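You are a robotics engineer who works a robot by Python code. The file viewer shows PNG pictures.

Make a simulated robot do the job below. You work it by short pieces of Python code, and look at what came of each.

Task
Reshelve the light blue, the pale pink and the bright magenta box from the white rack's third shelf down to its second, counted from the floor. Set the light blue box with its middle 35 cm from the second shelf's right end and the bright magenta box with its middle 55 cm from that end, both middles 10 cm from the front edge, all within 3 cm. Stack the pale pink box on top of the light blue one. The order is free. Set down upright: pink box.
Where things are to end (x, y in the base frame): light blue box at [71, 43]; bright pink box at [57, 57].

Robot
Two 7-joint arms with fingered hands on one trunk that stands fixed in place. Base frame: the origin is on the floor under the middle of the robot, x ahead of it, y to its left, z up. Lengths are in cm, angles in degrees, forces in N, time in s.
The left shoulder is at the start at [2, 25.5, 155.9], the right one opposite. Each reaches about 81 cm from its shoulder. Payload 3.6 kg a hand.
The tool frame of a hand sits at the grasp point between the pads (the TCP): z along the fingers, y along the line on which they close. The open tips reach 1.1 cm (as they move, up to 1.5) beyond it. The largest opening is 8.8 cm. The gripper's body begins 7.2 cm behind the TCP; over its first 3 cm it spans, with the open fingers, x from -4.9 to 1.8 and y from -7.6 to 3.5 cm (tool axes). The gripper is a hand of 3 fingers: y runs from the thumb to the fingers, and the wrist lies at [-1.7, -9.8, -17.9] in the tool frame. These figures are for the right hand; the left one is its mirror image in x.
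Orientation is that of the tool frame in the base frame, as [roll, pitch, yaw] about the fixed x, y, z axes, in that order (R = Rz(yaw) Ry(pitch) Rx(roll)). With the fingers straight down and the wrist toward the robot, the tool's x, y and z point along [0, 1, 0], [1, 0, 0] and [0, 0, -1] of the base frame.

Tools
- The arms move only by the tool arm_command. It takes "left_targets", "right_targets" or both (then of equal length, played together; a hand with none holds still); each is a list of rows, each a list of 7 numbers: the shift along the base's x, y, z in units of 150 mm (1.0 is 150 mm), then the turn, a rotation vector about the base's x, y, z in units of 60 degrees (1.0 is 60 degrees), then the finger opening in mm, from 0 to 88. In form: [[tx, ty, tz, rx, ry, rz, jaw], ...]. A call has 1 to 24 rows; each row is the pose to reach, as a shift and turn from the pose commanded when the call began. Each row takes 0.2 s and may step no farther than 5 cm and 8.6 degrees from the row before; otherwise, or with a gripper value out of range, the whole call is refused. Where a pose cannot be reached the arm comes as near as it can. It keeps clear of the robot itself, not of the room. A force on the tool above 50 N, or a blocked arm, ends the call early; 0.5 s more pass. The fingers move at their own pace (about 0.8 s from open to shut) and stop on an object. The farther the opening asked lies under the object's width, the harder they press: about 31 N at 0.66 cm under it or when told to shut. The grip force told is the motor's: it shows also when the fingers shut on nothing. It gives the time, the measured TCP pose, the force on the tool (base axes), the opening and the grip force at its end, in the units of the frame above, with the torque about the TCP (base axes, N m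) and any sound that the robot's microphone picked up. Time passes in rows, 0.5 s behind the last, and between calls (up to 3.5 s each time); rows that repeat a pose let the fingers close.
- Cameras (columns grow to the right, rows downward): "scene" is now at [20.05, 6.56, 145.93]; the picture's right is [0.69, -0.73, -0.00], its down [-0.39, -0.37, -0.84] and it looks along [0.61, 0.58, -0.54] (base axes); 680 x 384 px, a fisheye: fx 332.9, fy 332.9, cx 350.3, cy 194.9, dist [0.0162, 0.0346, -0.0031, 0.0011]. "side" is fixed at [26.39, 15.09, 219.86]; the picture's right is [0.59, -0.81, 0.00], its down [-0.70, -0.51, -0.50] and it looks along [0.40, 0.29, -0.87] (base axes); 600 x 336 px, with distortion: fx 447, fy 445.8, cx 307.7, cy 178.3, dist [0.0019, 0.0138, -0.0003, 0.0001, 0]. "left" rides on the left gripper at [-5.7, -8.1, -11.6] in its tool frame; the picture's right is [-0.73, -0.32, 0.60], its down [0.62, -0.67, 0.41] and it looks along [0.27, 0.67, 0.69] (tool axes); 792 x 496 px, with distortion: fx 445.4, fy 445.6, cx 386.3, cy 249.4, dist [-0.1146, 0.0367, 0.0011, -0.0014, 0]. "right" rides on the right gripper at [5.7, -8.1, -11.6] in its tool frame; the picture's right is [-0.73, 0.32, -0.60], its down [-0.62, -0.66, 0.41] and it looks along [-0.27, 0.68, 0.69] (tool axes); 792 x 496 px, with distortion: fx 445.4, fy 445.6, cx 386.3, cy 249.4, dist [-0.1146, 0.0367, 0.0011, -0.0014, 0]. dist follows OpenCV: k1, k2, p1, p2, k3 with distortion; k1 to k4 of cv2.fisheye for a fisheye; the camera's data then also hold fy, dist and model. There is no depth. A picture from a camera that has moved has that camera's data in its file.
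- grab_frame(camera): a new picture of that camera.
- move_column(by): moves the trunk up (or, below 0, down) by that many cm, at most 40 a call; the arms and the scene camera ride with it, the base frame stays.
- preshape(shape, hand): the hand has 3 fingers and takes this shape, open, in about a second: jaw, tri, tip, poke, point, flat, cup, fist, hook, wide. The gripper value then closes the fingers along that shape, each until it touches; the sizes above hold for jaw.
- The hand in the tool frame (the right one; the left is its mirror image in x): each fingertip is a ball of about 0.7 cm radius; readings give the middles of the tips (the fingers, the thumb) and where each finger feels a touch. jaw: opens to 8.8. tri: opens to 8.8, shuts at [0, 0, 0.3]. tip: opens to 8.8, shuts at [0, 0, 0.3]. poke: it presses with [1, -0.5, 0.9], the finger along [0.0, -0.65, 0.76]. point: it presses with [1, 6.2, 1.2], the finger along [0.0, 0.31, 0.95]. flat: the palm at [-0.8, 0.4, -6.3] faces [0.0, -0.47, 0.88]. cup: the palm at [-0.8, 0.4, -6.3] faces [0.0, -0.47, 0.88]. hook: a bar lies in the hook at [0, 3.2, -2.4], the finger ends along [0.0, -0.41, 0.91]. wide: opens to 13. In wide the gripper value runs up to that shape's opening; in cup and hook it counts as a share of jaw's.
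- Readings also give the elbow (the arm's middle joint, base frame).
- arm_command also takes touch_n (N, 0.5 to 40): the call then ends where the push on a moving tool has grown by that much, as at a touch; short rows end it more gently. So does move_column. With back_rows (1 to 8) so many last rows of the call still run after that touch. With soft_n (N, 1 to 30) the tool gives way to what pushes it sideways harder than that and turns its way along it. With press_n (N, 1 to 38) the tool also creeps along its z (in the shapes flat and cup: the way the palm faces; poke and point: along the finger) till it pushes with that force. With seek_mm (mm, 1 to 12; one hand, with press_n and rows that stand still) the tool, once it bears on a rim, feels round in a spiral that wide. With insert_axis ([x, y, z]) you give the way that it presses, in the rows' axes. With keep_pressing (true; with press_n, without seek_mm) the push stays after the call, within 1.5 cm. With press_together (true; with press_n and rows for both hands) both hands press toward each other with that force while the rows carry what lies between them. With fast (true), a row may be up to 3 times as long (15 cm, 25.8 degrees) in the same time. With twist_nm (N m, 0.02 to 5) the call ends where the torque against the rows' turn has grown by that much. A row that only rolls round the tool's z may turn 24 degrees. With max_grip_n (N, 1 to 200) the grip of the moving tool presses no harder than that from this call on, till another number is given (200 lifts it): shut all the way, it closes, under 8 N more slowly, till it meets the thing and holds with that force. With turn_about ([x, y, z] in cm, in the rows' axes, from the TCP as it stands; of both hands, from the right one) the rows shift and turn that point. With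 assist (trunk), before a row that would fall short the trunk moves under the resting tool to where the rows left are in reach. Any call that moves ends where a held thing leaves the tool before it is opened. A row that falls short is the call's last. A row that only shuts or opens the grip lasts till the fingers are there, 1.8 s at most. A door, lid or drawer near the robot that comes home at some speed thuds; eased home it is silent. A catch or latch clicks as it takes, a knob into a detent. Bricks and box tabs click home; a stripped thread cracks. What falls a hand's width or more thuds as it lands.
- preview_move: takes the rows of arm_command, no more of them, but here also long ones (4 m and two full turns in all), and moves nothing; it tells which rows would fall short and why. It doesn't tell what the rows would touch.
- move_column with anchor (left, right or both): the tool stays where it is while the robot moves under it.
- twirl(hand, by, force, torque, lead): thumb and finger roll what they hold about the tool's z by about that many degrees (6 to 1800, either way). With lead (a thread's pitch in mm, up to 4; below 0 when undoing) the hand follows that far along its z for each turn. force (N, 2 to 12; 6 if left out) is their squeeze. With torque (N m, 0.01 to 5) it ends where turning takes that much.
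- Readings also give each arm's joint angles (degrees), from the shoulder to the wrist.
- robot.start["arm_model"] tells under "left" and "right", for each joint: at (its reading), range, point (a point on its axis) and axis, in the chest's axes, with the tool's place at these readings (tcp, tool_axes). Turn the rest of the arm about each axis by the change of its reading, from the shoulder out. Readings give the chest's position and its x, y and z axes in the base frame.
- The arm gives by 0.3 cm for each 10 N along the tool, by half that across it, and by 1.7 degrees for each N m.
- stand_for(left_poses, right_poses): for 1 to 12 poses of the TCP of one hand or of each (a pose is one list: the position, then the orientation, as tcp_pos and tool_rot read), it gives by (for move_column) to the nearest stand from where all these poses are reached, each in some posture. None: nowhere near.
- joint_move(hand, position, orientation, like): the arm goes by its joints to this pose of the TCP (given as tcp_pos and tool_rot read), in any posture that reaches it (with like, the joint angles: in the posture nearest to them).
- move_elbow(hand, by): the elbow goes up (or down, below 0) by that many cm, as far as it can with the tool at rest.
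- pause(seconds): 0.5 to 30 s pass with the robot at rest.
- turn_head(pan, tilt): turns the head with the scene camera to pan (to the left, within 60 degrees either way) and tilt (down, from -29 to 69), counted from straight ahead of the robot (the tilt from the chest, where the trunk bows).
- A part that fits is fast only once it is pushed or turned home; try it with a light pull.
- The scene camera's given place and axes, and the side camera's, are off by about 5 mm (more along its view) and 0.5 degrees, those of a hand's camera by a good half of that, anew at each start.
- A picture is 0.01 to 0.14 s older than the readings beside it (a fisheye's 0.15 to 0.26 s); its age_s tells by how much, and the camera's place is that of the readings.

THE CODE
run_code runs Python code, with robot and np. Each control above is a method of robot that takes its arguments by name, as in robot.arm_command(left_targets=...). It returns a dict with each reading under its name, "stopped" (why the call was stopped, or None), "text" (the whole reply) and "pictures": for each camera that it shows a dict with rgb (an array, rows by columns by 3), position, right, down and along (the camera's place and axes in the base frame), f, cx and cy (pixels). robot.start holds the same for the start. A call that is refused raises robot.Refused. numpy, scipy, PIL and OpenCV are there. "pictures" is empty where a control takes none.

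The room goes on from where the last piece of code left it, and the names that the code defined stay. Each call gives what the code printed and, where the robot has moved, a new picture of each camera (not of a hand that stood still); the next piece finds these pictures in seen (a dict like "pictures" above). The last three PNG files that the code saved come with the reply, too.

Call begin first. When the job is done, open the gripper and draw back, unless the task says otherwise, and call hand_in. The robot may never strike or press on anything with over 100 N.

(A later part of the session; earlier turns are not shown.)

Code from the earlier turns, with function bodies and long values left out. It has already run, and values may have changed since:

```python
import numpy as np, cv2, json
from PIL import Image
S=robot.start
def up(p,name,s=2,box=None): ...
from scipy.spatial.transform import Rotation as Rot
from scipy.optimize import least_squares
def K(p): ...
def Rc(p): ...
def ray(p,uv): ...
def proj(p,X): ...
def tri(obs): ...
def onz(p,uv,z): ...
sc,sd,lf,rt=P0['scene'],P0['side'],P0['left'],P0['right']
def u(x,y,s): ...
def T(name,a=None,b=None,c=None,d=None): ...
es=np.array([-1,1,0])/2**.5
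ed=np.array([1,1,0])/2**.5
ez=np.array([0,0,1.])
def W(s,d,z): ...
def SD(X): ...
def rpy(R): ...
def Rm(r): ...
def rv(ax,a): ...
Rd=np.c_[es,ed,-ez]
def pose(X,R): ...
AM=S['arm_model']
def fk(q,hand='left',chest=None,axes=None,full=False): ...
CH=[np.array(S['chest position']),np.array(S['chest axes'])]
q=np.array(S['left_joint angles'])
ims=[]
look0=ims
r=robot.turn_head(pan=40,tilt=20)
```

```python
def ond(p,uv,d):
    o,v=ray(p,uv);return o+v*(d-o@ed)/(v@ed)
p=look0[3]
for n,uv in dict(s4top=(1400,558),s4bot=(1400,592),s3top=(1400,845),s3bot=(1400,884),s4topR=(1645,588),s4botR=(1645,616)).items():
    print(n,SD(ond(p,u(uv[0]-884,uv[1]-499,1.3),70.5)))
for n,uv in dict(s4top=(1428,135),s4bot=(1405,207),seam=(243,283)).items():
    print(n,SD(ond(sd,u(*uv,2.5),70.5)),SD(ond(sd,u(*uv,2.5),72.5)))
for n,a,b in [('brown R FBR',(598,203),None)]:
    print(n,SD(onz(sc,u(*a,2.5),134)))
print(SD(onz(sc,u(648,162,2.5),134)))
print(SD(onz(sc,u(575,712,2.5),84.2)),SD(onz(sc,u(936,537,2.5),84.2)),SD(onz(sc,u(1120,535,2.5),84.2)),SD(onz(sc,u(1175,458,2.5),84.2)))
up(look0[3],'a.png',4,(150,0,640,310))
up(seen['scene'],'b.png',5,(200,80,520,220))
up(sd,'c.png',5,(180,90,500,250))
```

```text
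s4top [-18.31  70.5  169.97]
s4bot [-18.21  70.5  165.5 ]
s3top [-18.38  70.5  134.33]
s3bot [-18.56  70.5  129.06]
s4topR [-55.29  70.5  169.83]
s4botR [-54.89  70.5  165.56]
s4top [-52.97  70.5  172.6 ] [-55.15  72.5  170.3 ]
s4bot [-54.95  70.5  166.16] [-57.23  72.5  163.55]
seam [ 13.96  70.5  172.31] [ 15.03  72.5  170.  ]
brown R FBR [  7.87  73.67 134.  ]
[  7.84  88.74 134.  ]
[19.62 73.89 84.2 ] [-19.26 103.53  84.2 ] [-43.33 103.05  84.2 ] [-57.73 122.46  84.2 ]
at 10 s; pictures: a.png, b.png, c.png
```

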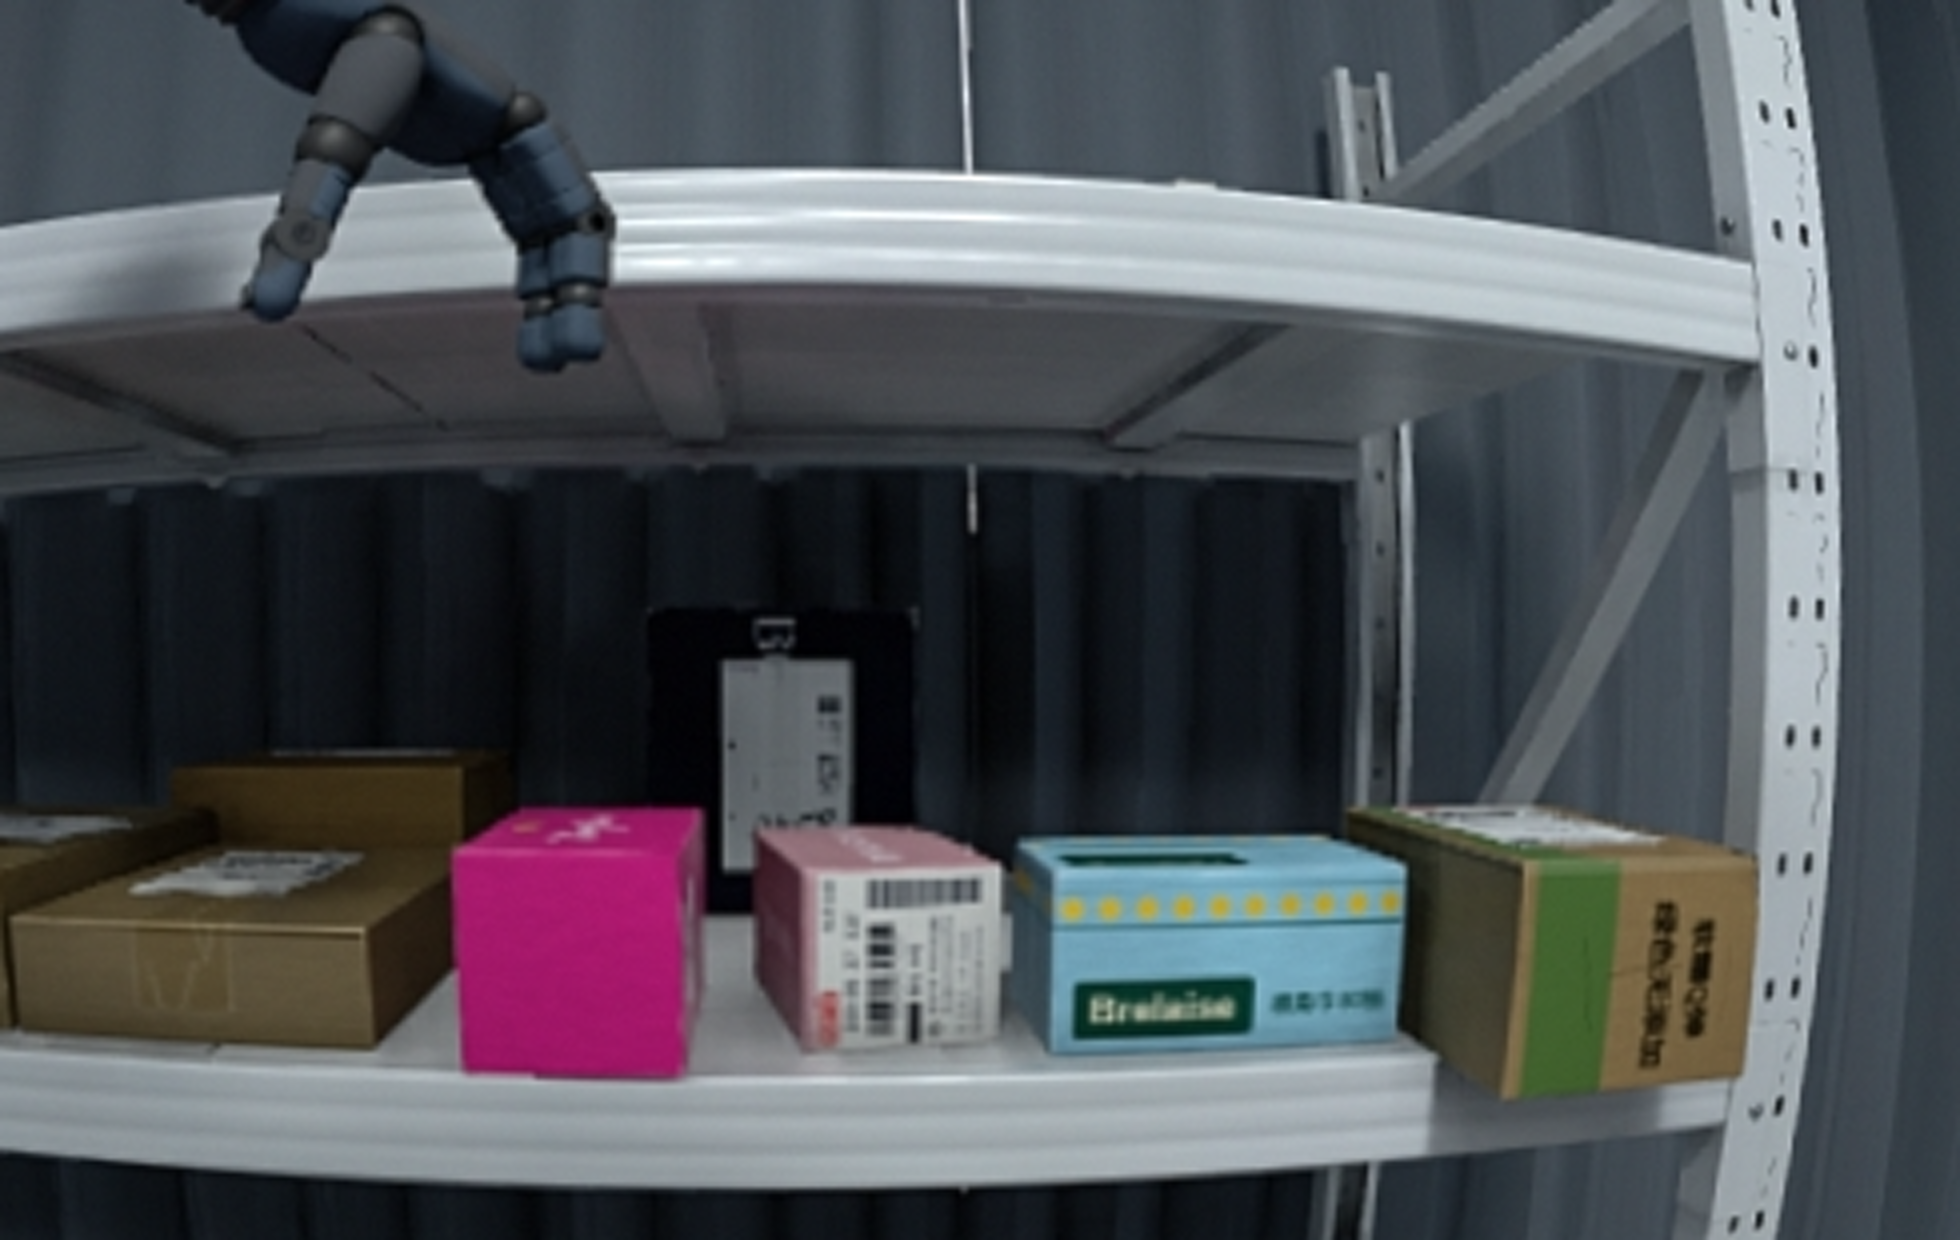

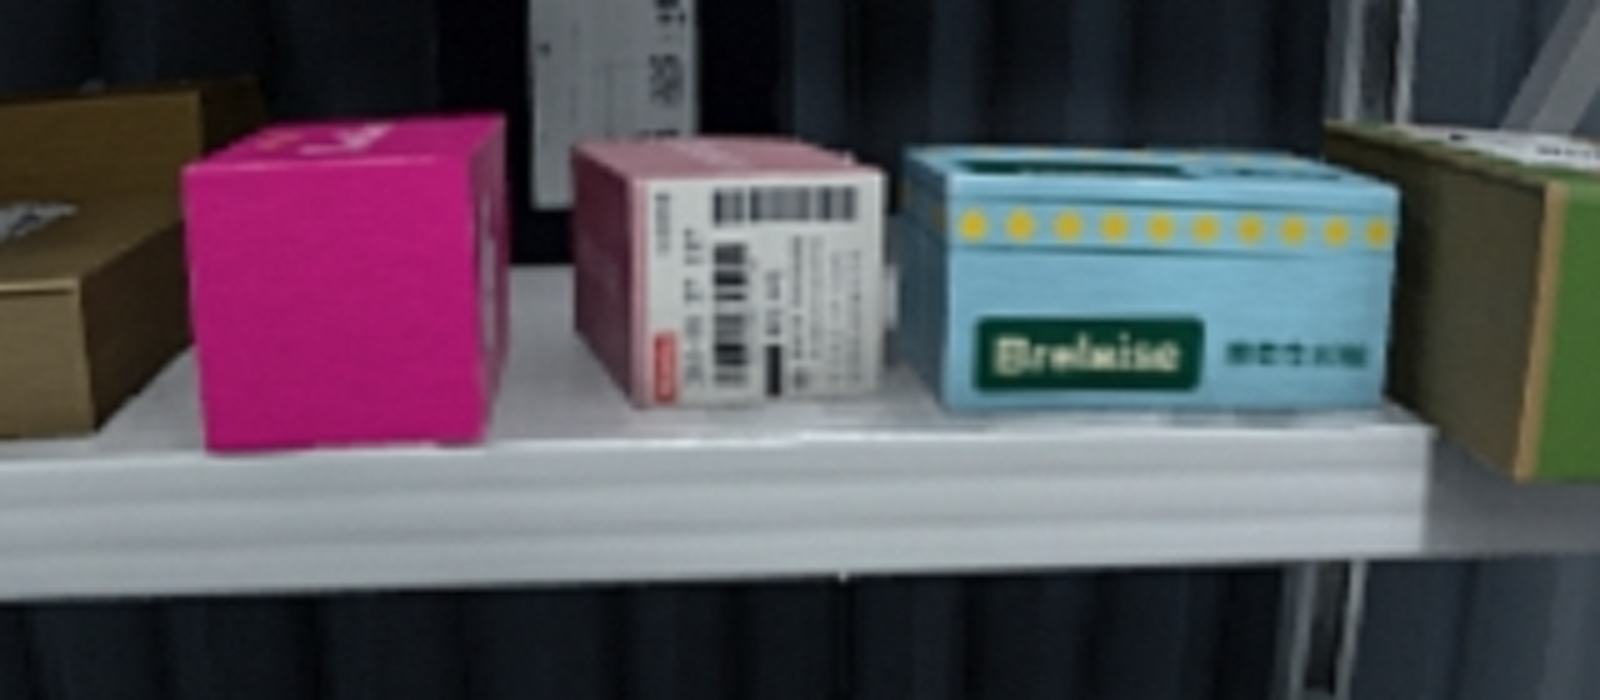

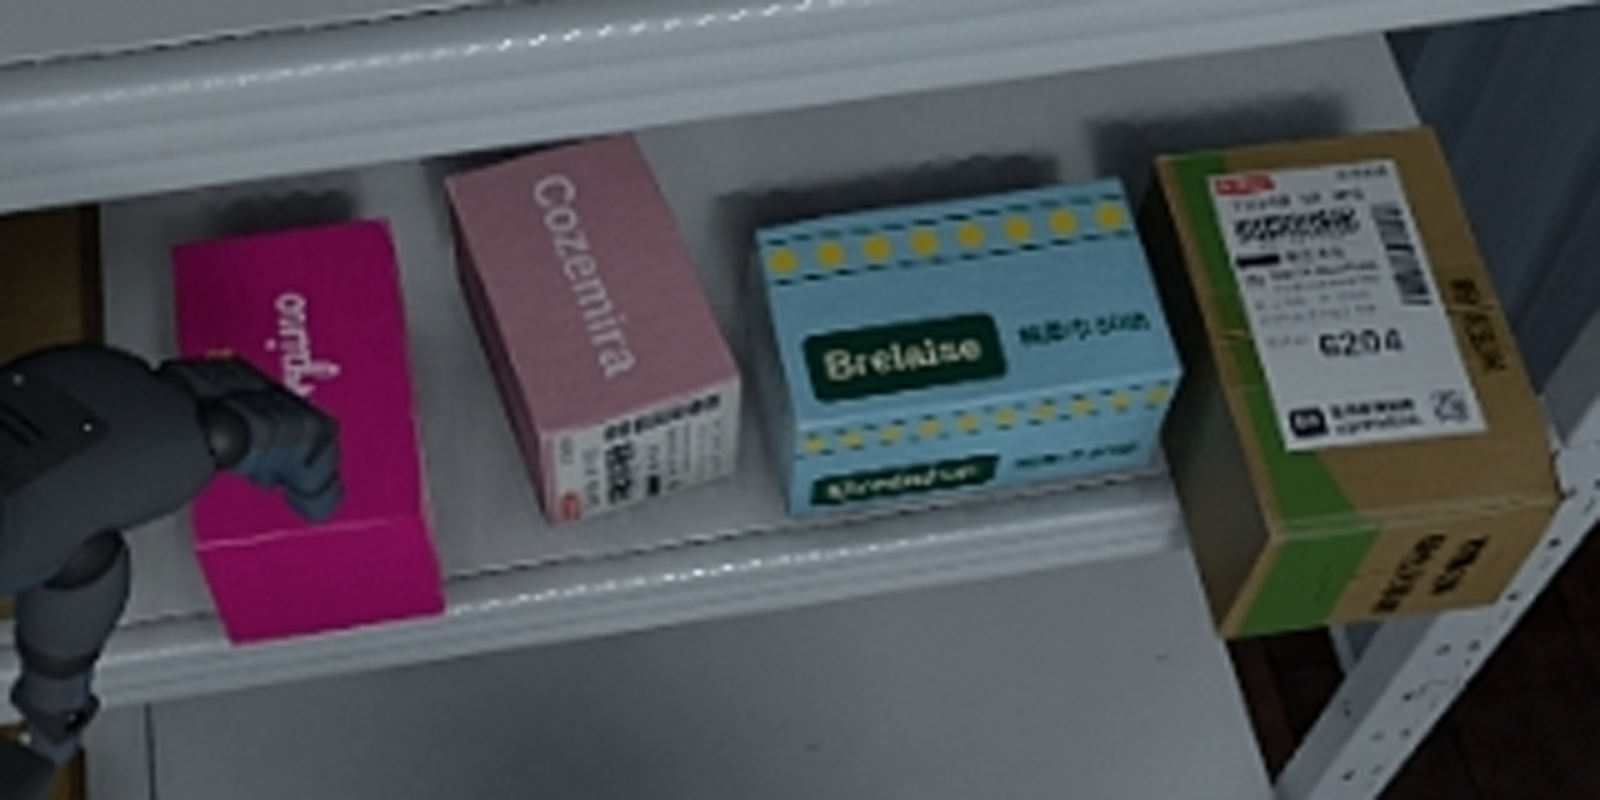

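```python
ST={'r':r}
def upd(r):
    ST['r']=r
    if 'chest position' in r: CH[0]=np.array(r['chest position']);CH[1]=np.array(r['chest axes'])
    return r
def cur(h='left'):
    r=ST['r'];return np.array(r[h+'_tcp_pos']),Rm(r[h+'_tool_rot'])
def show(r=None,h='left'):
    r=r or ST['r']
    X=np.array(r[h+'_tcp_pos']);R=Rm(r[h+'_tool_rot'])
    print('t',r['time'],'stop',r['stopped'],'| tcp sdz',SD(X),'y',SD(R[:,1]),'z',SD(R[:,2]),'F sdz',SD(r[h+'_contact_force']),'T',SD(r[h+'_ft_torque']),'w',r[h+'_width'],'g',r[h+'_finger_force'])
    print('   q',r[h+'_joint angles'],'elbow',SD(r[h+'_elbow']),'chest',r['chest position'],'tips',r[h+'_fingertips'])
    for l in r['text'].split('\n'):
        if not any(l.startswith(k) for k in ('time','left_','right_','trunk','chest','head')) or 'touch' in l: print('   >',l)
def rows_to(X1,R1,jaw,h='left',step=3.0,astep=6.0,X0=None,R0=None):
    if X0 is None: X0,R0=cur(h)
    dX=np.array(X1)-X0; dr=Rot.from_matrix(R1@R0.T).as_rotvec(degrees=True)
    n=int(max(1,np.ceil(np.linalg.norm(dX)/step),np.ceil(np.linalg.norm(dr)/astep)))
    return [[float(v) for v in list(dX*(i/n)/15)+list(dr*(i/n)/60)+[jaw]] for i in range(1,n+1)]
def prev(X1,R1,jaw=80,h='left',**k):
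    rows=rows_to(X1,R1,jaw,h,**k)
    r=robot.preview_move(**{h+'_targets':rows[:24]});print(len(rows),r['text']);return r
def go(X1,R1,jaw,h='left',step=3.0,astep=6.0,quiet=False,**k):
    rows=rows_to(X1,R1,jaw,h,step,astep)
    assert len(rows)<=24,len(rows)
    r=upd(robot.arm_command(**{h+'_targets':rows},**k))
    if not quiet: show(r,h)
    return r
def rel(ds,dd,dz,jaw,h='left',step=2.0,hold=0,**k):
    dX=W(ds,dd,dz);n=int(max(1,np.ceil(np.linalg.norm(dX)/step)))
    rows=[[float(v) for v in list(dX*(i/n)/15)+[0,0,0,jaw]] for i in range(1,n+1)]
    rows+= [rows[-1]]*hold
    r=upd(robot.arm_command(**{h+'_targets':rows},**k));show(r,h);return r
def ik(X,R,q0,h='left',w=0.002):
    lo=np.array(AM[h]['range'])[:,0]+2;hi=np.array(AM[h]['range'])[:,1]-2
    def f(q):
        x,r_=fk(q,h);return np.r_[x-X,Rot.from_matrix(r_@R.T).as_rotvec(degrees=True)*0.3,w*(q-q0)]
    s=least_squares(f,np.clip(q0,lo+.1,hi-.1),bounds=(lo,hi));return s.x,np.linalg.norm(s.fun[:6])
# side grasp: thumb left, fingers right, leaning back by ph; yaw turns the box's long axis to the left
def Rside(ph,yaw=0): return rv(ez,yaw)@rv(es,-ph)@np.c_[ed,-es,-ez]
def Rfront(th,ph,yaw=0): return rv(ez,yaw)@rv(es,-th)@rv(ed,-ph)@Rd
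q=np.array(r['left_joint angles'])
for X,R in [(W(-1.4,57,150),Rside(40)),(W(-1.4,70,146),Rside(40)),(W(-1.4,77.4,139.5),Rside(40)),(W(-1.4,57,143),Rside(40)),(W(-14,81.4,138.5),Rside(40,9)),(W(-28.5,77.8,139),Rfront(5,32))]:
    q,e=ik(X,R,q);_,_,pts,_=fk(q,full=True);print(SD(X),SD(R[:,2]),q,round(e,2),'elb',SD(pts[3]),'wr',SD(pts[5]))
    prev(X,R)
```

```text
[ -1.4  57.  150. ] [ 0.    0.64 -0.77] [ -7.46  92.91  25.75 131.9   69.55 -61.63  -9.06] 0.0 elb [ 36.42  43.57 158.33] wr [  8.39  46.78 164.77]
10 every row is in reach
left fingertips at the last pose, as now bent (base frame): [[44.4, 35.2, 149.3], [45.5, 36.3, 150.6], [37.6, 42.9, 150.1]]
[ -1.4  70.  146. ] [ 0.    0.64 -0.77] [-26.91 103.87  26.15 104.44  80.41 -36.18 -27.26] 0.0 elb [ 33.29  45.12 162.44] wr [  8.39  59.78 160.77]
10 every row is in reach
left fingertips at the last pose, as now bent (base frame): [[53.6, 44.4, 145.3], [54.7, 45.5, 146.6], [46.8, 52.1, 146.1]]
[ -1.4  77.4 139.5] [ 0.    0.64 -0.77] [-51.97 111.13  35.25  84.32 100.1  -21.03 -48.13] 0.0 elb [ 28.51  47.81 161.86] wr [  8.39  67.18 154.27]
10 every row is in reach
left fingertips at the last pose, as now bent (base frame): [[58.8, 49.6, 138.8], [59.9, 50.7, 140.1], [52.1, 57.3, 139.6]]
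[ -1.4  57.  143. ] [ 0.    0.64 -0.77] [-41.43  88.31  46.5  134.73  55.45 -55.61  -4.74] 0.0 elb [ 37.01  43.19 155.41] wr [  8.39  46.78 157.78]
10 every row is in reach
left fingertips at the last pose, as now bent (base frame): [[44.4, 35.2, 142.3], [45.5, 36.3, 143.6], [37.6, 42.9, 143.1]]
[-14.   81.4 138.5] [ 0.1   0.63 -0.77] [-64.   145.    21.33  60.33 126.86  -9.52 -39.2 ] 0.28 elb [ 11.1   49.   164.86] wr [ -5.72  69.51 153.28]
12 every row is in reach
left fingertips at the last pose, as now bent (base frame): [[71.1, 44.1, 137.8], [72.0, 45.3, 139.1], [63.3, 50.6, 138.6]]
[-28.5  77.8 139. ] [-0.53  0.07 -0.84] [-64.   145.    33.68  71.18  60.76 -21.4  124.62] 6.56 elb [ 10.67  48.79 165.26] wr [-11.26  63.61 153.54]
14 left hand would fall short: row 13, 14 (row 13: joint 1, 2 at its end (1 is at the shoulder); short by 3.0 cm and 4.0 degrees; another posture of the arm reaches the last pose; with assist the robot looks for a place from which the rows are in reach)
left fingertips at the last pose, as now bent (base frame): [[79.4, 37.6, 139.9], [78.2, 38.9, 138.9], [71.5, 31.2, 138.6]]
at 10 s; pictures: scene, side
```

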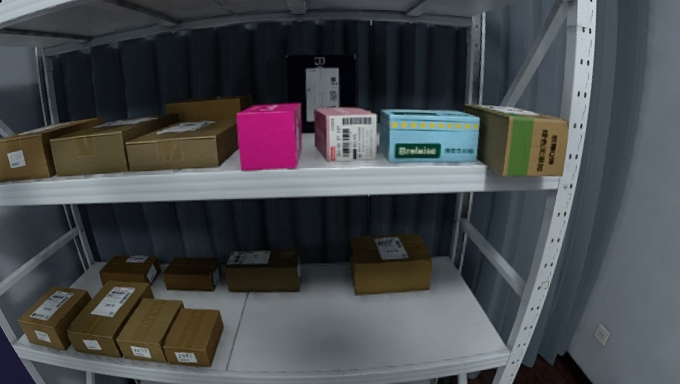

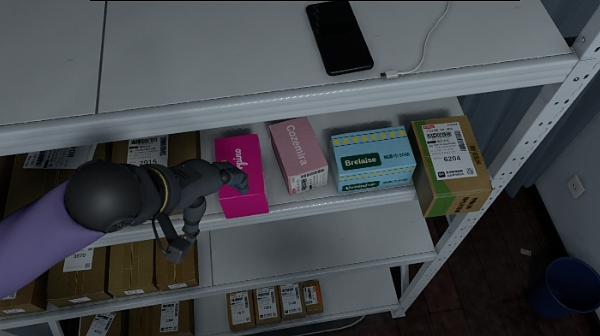

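```python
def iks(X,R,h='left',n=40,seed=0):
    rg=np.random.default_rng(seed);lo=np.array(AM[h]['range'])[:,0]+5;hi=np.array(AM[h]['range'])[:,1]-5;out=[]
    for i in range(n):
        q,e=ik(X,R,lo+(hi-lo)*rg.random(7),h,w=0.0005)
        if e<0.1: out.append((q,SD(fk(q,h,full=True)[2][3])))
    return sorted(out,key=lambda t:t[1][2])
def null_walk(X,R,q,dz,h='left',n=40):
    lo=np.array(AM[h]['range'])[:,0]+1;hi=np.array(AM[h]['range'])[:,1]-1
    for i in range(n):
        z=fk(q,h,full=True)[2][3][2]+dz;q0=q.copy()
        def f(q):
            x,r_,p,_=fk(q,h,full=True);return np.r_[x-X,Rot.from_matrix(r_@R.T).as_rotvec(degrees=True)*0.3,0.2*(p[3][2]-z),0.001*(q-q0)]
        s=least_squares(f,np.clip(q0,lo+.1,hi-.1),bounds=(lo,hi));q=s.x
        print(q.round(0),SD(fk(q,h,full=True)[2][3]),round(np.linalg.norm(s.fun[:7]),2))
q=np.array(r['left_joint angles']);X,R=fk(q)
null_walk(X,R,q,-2.5,n=12)
for X,R in [(W(-1.4,57,148),Rside(40)),(W(-1.4,77.4,139.5),Rside(40)),(W(-14,81.4,138.5),Rside(40,9)),(W(-28.5,77.8,139),Rfront(5,32))]:
    print(SD(X))
    for q,e in iks(X,R,n=20): print('  ',q.round(0),e)
```

```text
[-15. 108.  47. 105.  99. -81.  28.] [ 33.51  43.5  166.65] 0.0
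[-34. 105.  70. 105.  94. -88.  29.] [ 32.58  45.08 164.16] 0.0
[-59. 104. 100. 105.  90. -95.  29.] [ 31.21  46.55 161.67] 0.0
[-65. 105. 107. 105.  88. -96.  29.] [ 30.9   46.83 161.09] 0.39
[-65. 105. 107. 105.  89. -96.  29.] [ 30.92  46.82 161.08] 0.5
[-65. 105. 107. 105.  89. -96.  29.] [ 30.92  46.82 161.08] 0.5
[-65. 105. 107. 105.  89. -96.  29.] [ 30.92  46.82 161.08] 0.5
[-65. 105. 107. 105.  89. -96.  29.] [ 30.92  46.82 161.08] 0.5
[-65. 105. 107. 105.  89. -96.  29.] [ 30.92  46.82 161.08] 0.5
[-65. 105. 107. 105.  89. -96.  29.] [ 30.92  46.82 161.08] 0.5
[-65. 105. 107. 105.  89. -96.  29.] [ 30.92  46.82 161.08] 0.5
[-65. 105. 107. 105.  89. -96.  29.] [ 30.92  46.82 161.08] 0.5
[ -1.4  57.  148. ]
   [  32.   33.   16.  133. -136.  113.  137.] [ 17.64  43.34 135.57]
   [  28.   46.   12.  133.   52. -102.  -33.] [ 23.87  44.47 138.43]
   [ 25.  57.   9. 133.  57. -93. -26.] [ 28.32  44.93 141.87]
   [  21.   75.    3.  133. -117.   76.  164.] [ 33.88  44.72 149.24]
   [  20.   80.    1.  133. -116.   71.  166.] [ 35.07  44.42 151.82]
   [  22.   87.   -5.  133. -115.   64.  170.] [ 36.2   43.86 155.35]
   [ -7.  91.  22. 133.  66. -61.  -8.] [ 36.56  43.55 156.99]
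   [   7.  120.   -8.  133. -116.   32. -170.] [ 35.04  39.46 171.35]
   [   7.  120.   -8.  133. -116.   32. -170.] [ 35.04  39.46 171.35]
   [146. -21. 130. 133. 115.  63.   6.] [ -2.94  26.06 179.51]
   [   0.  142.  -14.  133. -147.   13. -129.] [ 28.71  35.39 179.95]
   [  0. 143. -15. 133.  29. -13.  56.] [ 28.23  35.14 180.34]
[ -1.4  77.4 139.5]
   [  48.   16.   36.   84. -162.   93.   86.] [  7.06  43.36 137.9 ]
   [ 36.  46.   4.  84.  52. -73. -65.] [ 21.99  45.97 140.03]
   [  36.   52.   -3.   84. -123.   68.  119.] [ 24.14  46.4  141.72]
   [  37.   59.  -14.   84. -117.   61.  123.] [ 26.5   46.89 144.39]
   [  72.   -2.   70.   84.  -18.  -93. -125.] [ -3.56  41.84 146.99]
   [ 55.  72. -47.  84.  75. -46. -50.] [ 29.4   47.59 150.74]
   [ 90.  76. -92.  84. -96.  35. 133.] [ 29.87  47.83 155.66]
   [-56. 109.  42.  84. -84.  24. 133.] [ 28.93  47.84 160.74]
   [ 128.   69. -145.   84.  -80.   21.  132.] [ 28.49  47.81 161.9 ]
   [109.   0. 117.  84. 123.  68.  22.] [ -2.67  42.59 164.79]
   [ 117.    6.  129.   84.  -65.  -58. -164.] [  0.38  43.22 168.4 ]
   [ -40.  132.   -1.   84. -145.   -8. -140.] [ 22.11  46.98 169.81]
   [-40. 136.  -6.  84.  59.  12.  21.] [ 20.24  46.7  170.94]
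   [ 127.   16.  144.   84.  -77.  -44. -170.] [  6.15  44.32 171.89]
[-14.   81.4 138.5]
   [  57.   21.    6.   59. -162.   67.  113.] [  6.16  45.83 142.42]
   [ 57.  26.  -4.  59.  25. -64. -61.] [  8.32  46.81 142.91]
   [ 57.  26.  -5.  59.  26. -64. -61.] [  8.43  46.86 142.94]
   [  57.   28.   -9.   59. -151.   63.  122.] [  9.24  47.25 143.28]
   [  62.   39.  -34.   59. -136.   56.  133.] [ 13.13  49.14 146.31]
   [ 69.  45. -52.  59.  54. -50. -40.] [ 14.79  50.02 149.02]
   [  84.   -7.   84.   59.  -39.  -58. -113.] [ -6.21  40.83 152.83]
   [  90.   49.  -95.   59. -107.   36.  150.] [ 15.82  50.81 155.47]
   [ 91.  -7.  97.  59. 132.  54.  61.] [ -6.31  40.94 155.77]
   [ 96.  -6. 108.  59. 125.  49.  56.] [ -5.88  41.26 158.21]
   [ 104.   -2.  126.   59.  -67.  -40. -131.] [ -4.19  42.2  161.9 ]
   [ 112.   40. -145.   59.  -73.   16.  151.] [ 12.68  49.78 162.84]
   [ 112.    6.  145.   59.  -82.  -29. -136.] [ -1.04  43.77 165.  ]
[-28.5  77.8 139. ]
   [ 68.   8.   6.  39.  -5. -56.  45.] [ -1.31  43.57 146.7 ]
   [ 68.  16. -18.  39.  13. -55.  55.] [  1.27  45.47 147.25]
   [  69.   18.  -25.   39. -162.   54. -121.] [  1.94  45.99 147.68]
   [  69.   18.  -25.   39. -162.   54. -121.] [  1.94  45.99 147.68]
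   [ 70.  20. -31.  39.  22. -54.  61.] [  2.42  46.36 148.06]
   [ 75.  24. -52.  39.  36. -50.  69.] [  3.81  47.5  149.89]
   [  77.   26.  -60.   39. -139.   49. -109.] [  4.18  47.83 150.74]
   [  87.   28.  -90.   39. -119.   41. -100.] [  4.7   48.45 154.15]
   [  92.   27. -107.   39.   73.  -36.   83.] [  4.4   48.38 156.09]
   [ 93.  -9. 111.  39. -83. -32.  11.] [ -6.96  40.22 156.57]
   [  99.   24. -129.   39.  -90.   29.  -95.] [  3.39  47.82 158.4 ]
   [ 102.   21. -145.   39.  106.  -24.   84.] [  2.25  47.1  159.79]
at 10 s; pictures: none, as the robot has not moved
```

```python
go(W(-1.4,56,149),Rside(40),88)
r=upd(robot.move_elbow(hand='left',by=-12));show(r)
r=upd(robot.preshape(shape='wide',hand='left'));show(r)
```

```text
t 12.9 stop None | tcp sdz [ -1.51  55.97 149.02] y [-1. -0. -0.] z [-0.    0.64 -0.76] F sdz [-0.21  0.07  0.4 ] T [ 0.01  0.   -0.04] w 8.78 g 0.0
   q [-3.4, 92.2, 21.1, 135.1, 67.4, -62.6, -6.3] elbow [ 36.51  43.41 158.1 ] chest [0.37, 0.21, 155.77] tips [[-1.06, 5.06, 0.34], [0.96, 5.07, 0.2], [0.08, -5.15, 0.12]]
   > left joints allow a turn about the tool's z of: [200.0, -30.0]
t 14.1 stop None | tcp sdz [ -1.46  55.95 149.03] y [-1. -0. -0.] z [ 0.    0.64 -0.77] F sdz [-0.35 -0.92 -0.4 ] T [-0.02 -0.02  0.02] w 8.78 g 0.2
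   q [-10.0, 91.5, 28.0, 135.2, 67.3, -63.2, -6.6] elbow [ 36.44  43.49 157.79] chest [0.32, 0.27, 155.86] tips [[-1.06, 5.06, 0.34], [0.96, 5.07, 0.2], [0.08, -5.15, 0.12]]
   > left hand out of reach, approached as far as the arm can: row 1
t 15.0 stop None | tcp sdz [ -1.47  55.96 149.07] y [-1. -0. -0.] z [ 0.    0.64 -0.77] F sdz [ 0.07 -0.64  0.1 ] T [-0.01  0.    0.02] w 12.89 g 0.1
   q [-9.9, 91.5, 28.0, 135.2, 67.3, -63.2, -6.6] elbow [ 36.44  43.49 157.75] chest [0.32, 0.27, 155.86] tips [[-1.03, 7.1, -1.0], [1.01, 7.16, -1.08], [-0.02, -7.13, -1.15]]
at 15 s; pictures: scene, left, side
```

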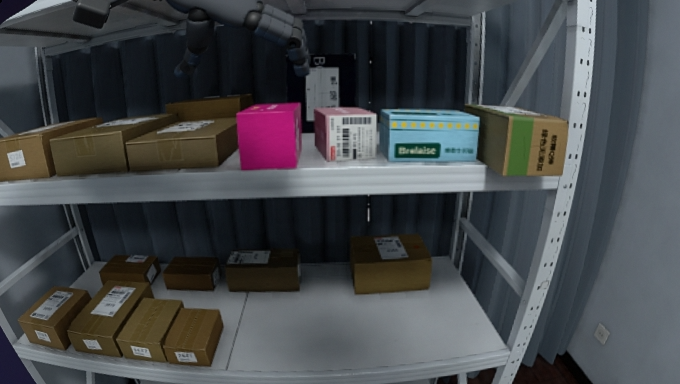

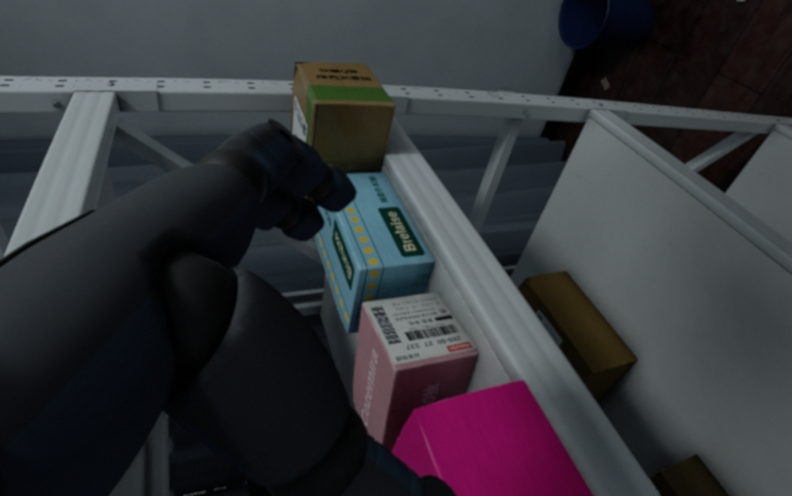

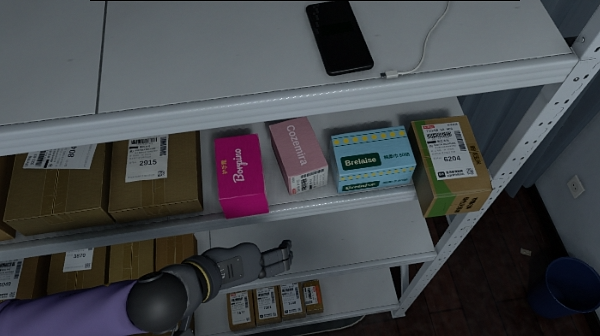

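```python
q0=np.array(ST['r']['left_joint angles']);X,R=W(-1.4,56,149),Rside(40)
q1,e=ik(X,R,np.array([25,57,9,133,57,-93,-26.]));print(q1,e)
mx=0
for t in np.linspace(0,1,9):
    x,Rr,p,_=fk(q0+(q1-q0)*t,full=True);print(SD(x),SD(p[5]),SD(p[3]));mx=max(mx,SD(x)[1])
if mx<60:
    r=upd(robot.joint_move(hand='left',position=[float(v) for v in X],orientation=[float(v) for v in rpy(R)],like=[float(v) for v in q1]));show(r)
```

```text
[ 27.49  57.26   7.45 134.53  57.85 -94.88 -23.88] 0.00013627041598332973
[ -1.42  55.56 149.34] [  8.42  45.35 164.09] [ 36.58  43.57 157.65]
[ -0.24  56.31 149.38] [  9.3   45.68 164.02] [ 36.85  43.4  155.44]
[  0.61  56.83 149.29] [  9.94  45.94 163.87] [ 36.72  43.36 153.2 ]
[  1.11  57.13 149.11] [ 10.32  46.12 163.69] [ 36.19  43.44 151.01]
[  1.25  57.24 148.91] [ 10.43  46.24 163.52] [ 35.27  43.65 148.91]
[  1.04  57.17 148.75] [ 10.27  46.28 163.41] [ 33.97  43.97 146.96]
[  0.51  56.94 148.68] [  9.86  46.22 163.39] [ 32.33  44.39 145.23]
[ -0.32  56.55 148.75] [  9.22  46.07 163.5 ] [ 30.35  44.87 143.76]
[ -1.4  56.  149. ] [  8.39  45.78 163.77] [ 28.1   45.39 142.58]
t 17.3 stop None | tcp sdz [ -1.36  56.05 148.87] y [-1.  0.  0.] z [ 0.    0.64 -0.77] F sdz [ 0.42  0.28 -1.  ] T [-0.01 -0.01  0.  ] w 12.89 g 0.0
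   q [-67.5, 91.3, 88.8, 134.1, 69.4, -66.2, -8.1] elbow [ 36.01  43.84 155.87] chest [0.29, 0.3, 154.48] tips [[-0.99, 7.17, -1.06], [0.95, 7.22, -1.07], [0.1, -7.05, -1.36]]
at 17 s; pictures: scene, side
```

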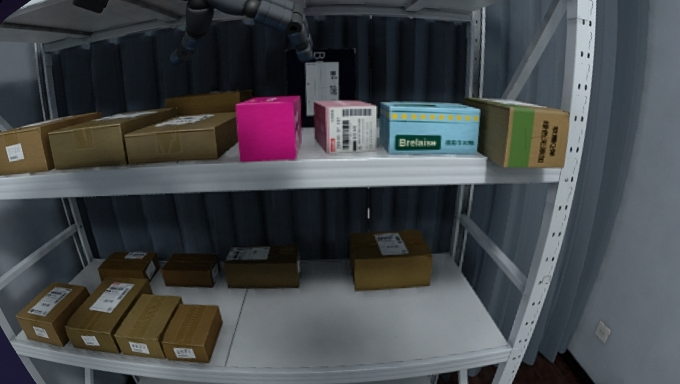

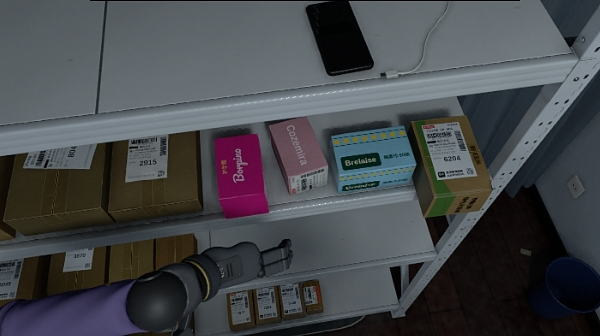

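```python
print(ST['r']['text'])
prev(W(-1.4,77.4,139.5),Rside(40),110)
import inspect
print([a for a in dir(robot) if not a.startswith('_')])
```

```text
time: 17.3
left_tcp_pos: [40.6, 38.67, 148.87]
left_tool_rot: [179.9, -39.8, 45.3]
left_contact_force: [-0.1, 0.5, -1.0]
left_ft_torque: [0.0, -0.02, 0.0]
left_width: 12.89
left_finger_force: 0.0
left_shape: wide
left_fingertips: [[-0.99, 7.17, -1.06], [0.95, 7.22, -1.07], [0.1, -7.05, -1.36]]
left_joint angles: [-67.5, 91.3, 88.8, 134.1, 69.4, -66.2, -8.1]
left_elbow: [5.54, 56.46, 155.87]
right_tcp_pos: [34.72, 5.1, 161.95]
right_tool_rot: [-179.9, 0.1, 90.2]
right_contact_force: [-0.9, 0.2, -0.5]
right_ft_torque: [0.0, -0.01, 0.01]
right_width: 8.78
right_finger_force: 0.1
right_shape: jaw
right_fingertips: [[0.95, 5.13, 0.29], [-1.04, 5.15, 0.27], [-0.02, -5.18, 0.16]]
right_joint angles: [140.0, 5.7, -91.8, 96.3, -77.2, 88.1, -89.8]
right_elbow: [22.28, -25.75, 178.34]
trunk travel left (down, up): [-68.7, 7.0]
chest position: [0.29, 0.3, 154.48]
chest axes: [[1.0, 0.0, -0.003], [0.0, 1.0, -0.0013], [0.003, 0.0013, 1.0]]
head pan, tilt: [39.9, 20.0]
8 every row is in reach
left fingertips at the last pose, as now bent (base frame): [[59.7, 47.5, 139.8], [60.8, 48.6, 141.1], [50.1, 58.1, 140.6]]
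['Refused', 'start']
at 17 s; pictures: scene, side
```

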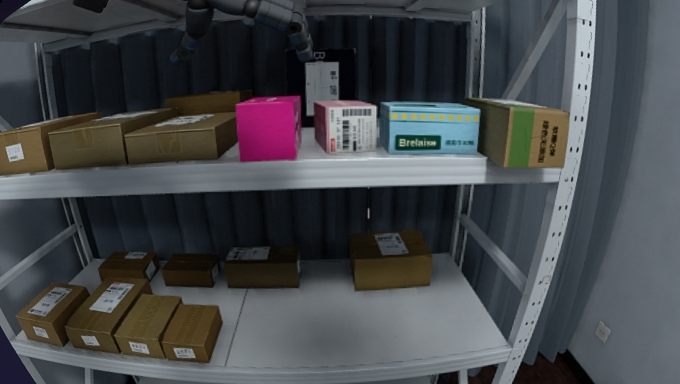

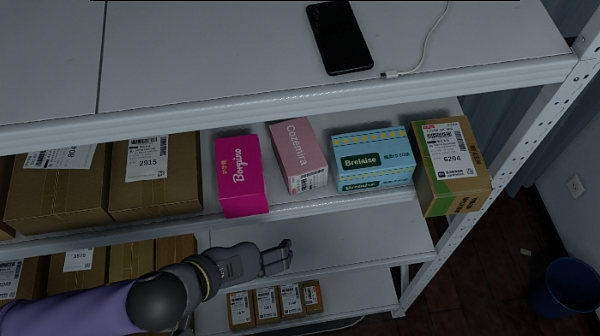

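```python
q0=np.array(ST['r']['left_joint angles'])
for qq in ([-60,80,82,134,69,-66,-8],[-55,72,75,134,66,-70,-8],[-30,68,52,134,62,-80,-12],[0,62,28,134,60,-88,-18]):
    x,Rr,p,_=fk(np.array(qq,float),full=True);print(qq,SD(x),'y',SD(Rr[:,1]),'z',SD(Rr[:,2]),'wr',SD(p[5]),'elb',SD(p[3]),p[3])
```

```text
[-60, 80, 82, 134, 69, -66, -8] [  4.81  58.13 148.19] y [-0.98  0.18  0.07] z [ 0.05  0.6  -0.8 ] wr [ 13.85  47.03 162.8 ] elb [ 40.17  40.12 152.93] [ -0.03  56.78 152.93]
[-55, 72, 75, 134, 66, -70, -8] [  9.99  59.09 144.72] y [-0.94  0.33  0.04] z [ 0.15  0.52 -0.84] wr [ 17.04  47.8  160.26] elb [ 41.98  37.35 149.96] [ -3.28  56.09 149.96]
[-30, 68, 52, 134, 62, -80, -12] [ 10.05  58.7  142.17] y [-0.94  0.34 -0.03] z [ 0.2   0.49 -0.85] wr [ 16.18  48.09 158.56] elb [ 40.01  38.26 145.39] [ -1.24  55.34 145.39]
[0, 62, 28, 134, 60, -88, -18] [  4.95  57.61 142.85] y [-0.98  0.2  -0.  ] z [ 0.11  0.52 -0.85] wr [ 12.92  47.8  158.93] elb [ 34.78  41.23 141.12] [  4.56  53.74 141.12]
at 17 s; pictures: none, as the robot has not moved
```

```python
def jm(qq,h='left'):
    x,Rr=fk(np.array(qq,float),h)
    r=upd(robot.joint_move(hand=h,position=[float(v) for v in x],orientation=[float(v) for v in rpy(Rr)],like=[float(v) for v in qq]));show(r,h);return r
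r=jm([-55,72,75,134,66,-70,-8])
if r['left_joint angles'][1]<84:
    r=jm([0,62,28,134,60,-88,-18])
```

```text
t 18.8 stop None | tcp sdz [ 10.06  59.1  144.66] y [-0.94  0.33  0.04] z [ 0.15  0.52 -0.84] F sdz [ 0.42 -1.13 -0.1 ] T [ 0.01 -0.02  0.  ] w 12.89 g 0.0
   q [-52.3, 71.5, 74.1, 134.3, 66.7, -71.7, -8.6] elbow [ 41.69  37.11 149.38] chest [0.24, 0.24, 154.27] tips [[-0.99, 7.17, -1.06], [0.95, 7.22, -1.07], [0.1, -7.05, -1.36]]
t 21.1 stop None | tcp sdz [  4.89  57.63 142.69] y [-0.98  0.2   0.  ] z [ 0.1   0.52 -0.85] F sdz [-0.35 -1.06  0.9 ] T [ 0.05 -0.01  0.01] w 12.89 g 0.2
   q [-5.6, 65.3, 30.9, 134.8, 61.1, -84.2, -15.4] elbow [ 35.77  40.81 142.77] chest [0.29, 0.15, 154.59] tips [[-0.99, 7.17, -1.06], [0.95, 7.22, -1.07], [0.1, -7.05, -1.36]]
at 21 s; pictures: scene, left, side
```

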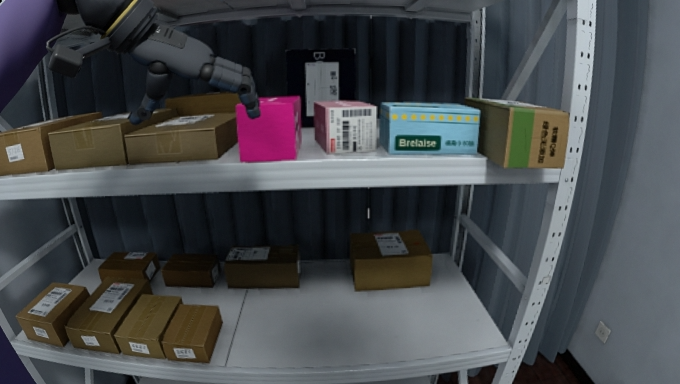

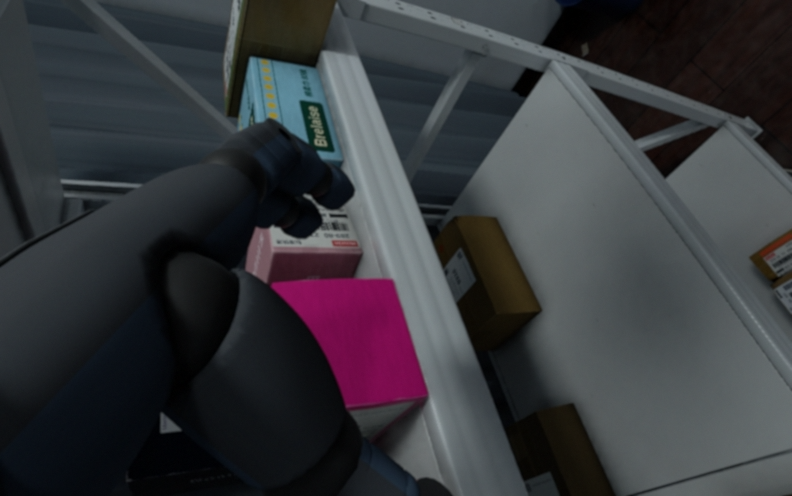

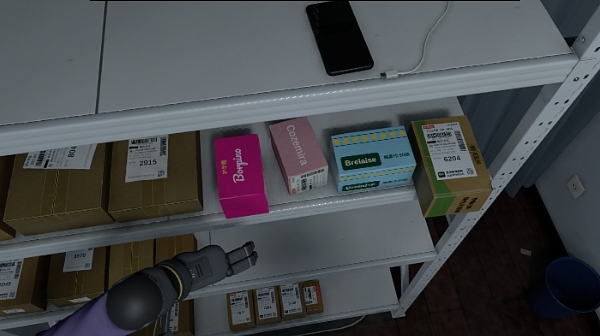

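```python
go(W(-1.4,57,146),Rside(35),130)
upd(robot.turn_head(pan=48,tilt=5))
crops=[];HP={}
for j in (130,115,100,88):
    r=rel(0,0,0,j,hold=3)
    p=robot.grab_frame(camera='scene')['pictures']['scene'];HP[j]=(p,r)
    X,R=cur();im=cv2.resize(p['rgb'],None,fx=3,fy=3,interpolation=cv2.INTER_CUBIC)
    im=np.clip((im/255.)**0.6*255,0,255).astype(np.uint8)
    for t in r['left_fingertips']:
        uv=proj(p,X+R@np.array(t))[0];cv2.circle(im,tuple(int(v) for v in (uv+.5)*3),4,(0,255,0),-1)
    uv=proj(p,X)[0];cv2.circle(im,tuple(int(v) for v in (uv+.5)*3),4,(255,0,0),-1)
    c=((uv+.5)*3).astype(int) if j==130 else c
    crops.append(im[max(0,c[1]-450):c[1]+130,c[0]-500:c[0]+300])
Image.fromarray(np.vstack([np.hstack(crops[:2]),np.hstack(crops[2:])])).save('a.png')
```

```text
t 22.4 stop None | tcp sdz [ -1.6   57.05 145.99] y [-1.    0.   -0.01] z [ 0.01  0.57 -0.82] F sdz [ 0.21  0.21 -0.2 ] T [ 0.01  0.01 -0.03] w 12.89 g 0.0
   q [27.0, 82.6, -7.3, 130.8, 69.1, -69.4, -12.4] elbow [ 35.02  44.39 151.89] chest [0.34, 0.21, 154.53] tips [[-0.99, 7.17, -1.06], [0.95, 7.22, -1.07], [0.1, -7.05, -1.36]]
   > left joints allow a turn about the tool's z of: [200.0, -50.0]
t 24.4 stop None | tcp sdz [ -1.55  57.08 145.94] y [-1.    0.   -0.01] z [ 0.01  0.57 -0.82] F sdz [0.14 0.   0.1 ] T [-0.04  0.01  0.  ] w 12.89 g 0.1
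   q [26.5, 82.8, -7.0, 130.8, 69.1, -69.2, -12.3] elbow [ 35.4   44.48 152.2 ] chest [0.3, 0.22, 154.55] tips [[-0.99, 7.17, -1.06], [0.95, 7.22, -1.07], [0.1, -7.05, -1.36]]
   > left joints allow a turn about the tool's z of: [200.0, -50.0]
t 26.2 stop None | tcp sdz [ -1.55  57.08 145.94] y [-1.    0.   -0.01] z [ 0.01  0.57 -0.82] F sdz [-0.28 -0.28  0.2 ] T [0.   0.01 0.03] w 11.5 g 0.1
   q [26.5, 82.8, -7.0, 130.8, 69.0, -69.2, -12.3] elbow [ 35.4   44.48 152.2 ] chest [0.3, 0.22, 154.55] tips [[-1.04, 6.34, -0.49], [0.95, 6.44, -0.45], [-0.02, -6.35, -0.58]]
   > left joints allow a turn about the tool's z of: [200.0, -50.0]
t 27.8 stop None | tcp sdz [ -1.55  57.08 145.94] y [-1.    0.   -0.01] z [ 0.01  0.57 -0.82] F sdz [ 0.92 -0.07  0.8 ] T [-0.05 -0.02  0.02] w 10.0 g 0.1
   q [26.5, 82.8, -7.0, 130.8, 69.0, -69.2, -12.3] elbow [ 35.4   44.48 152.2 ] chest [0.3, 0.22, 154.55] tips [[-1.11, 5.7, 0.01], [0.96, 5.75, -0.02], [-0.07, -5.71, -0.15]]
   > left joints allow a turn about the tool's z of: [200.0, -50.0]
t 28.9 stop None | tcp sdz [ -1.55  57.08 145.94] y [-1.    0.   -0.01] z [ 0.01  0.57 -0.82] F sdz [ 0.49 -0.35 -0.4 ] T [-0.03 -0.03  0.02] w 8.06 g 0.0
   q [26.5, 82.8, -7.0, 130.8, 69.1, -69.2, -12.3] elbow [ 35.4   44.48 152.2 ] chest [0.3, 0.22, 154.55] tips [[-0.98, 5.06, 0.29], [0.98, 5.08, 0.38], [-0.03, -5.16, 0.1]]
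   > left joints allow a turn about the tool's z of: [200.0, -50.0]
at 30 s; pictures: scene, left, side, a.png
```

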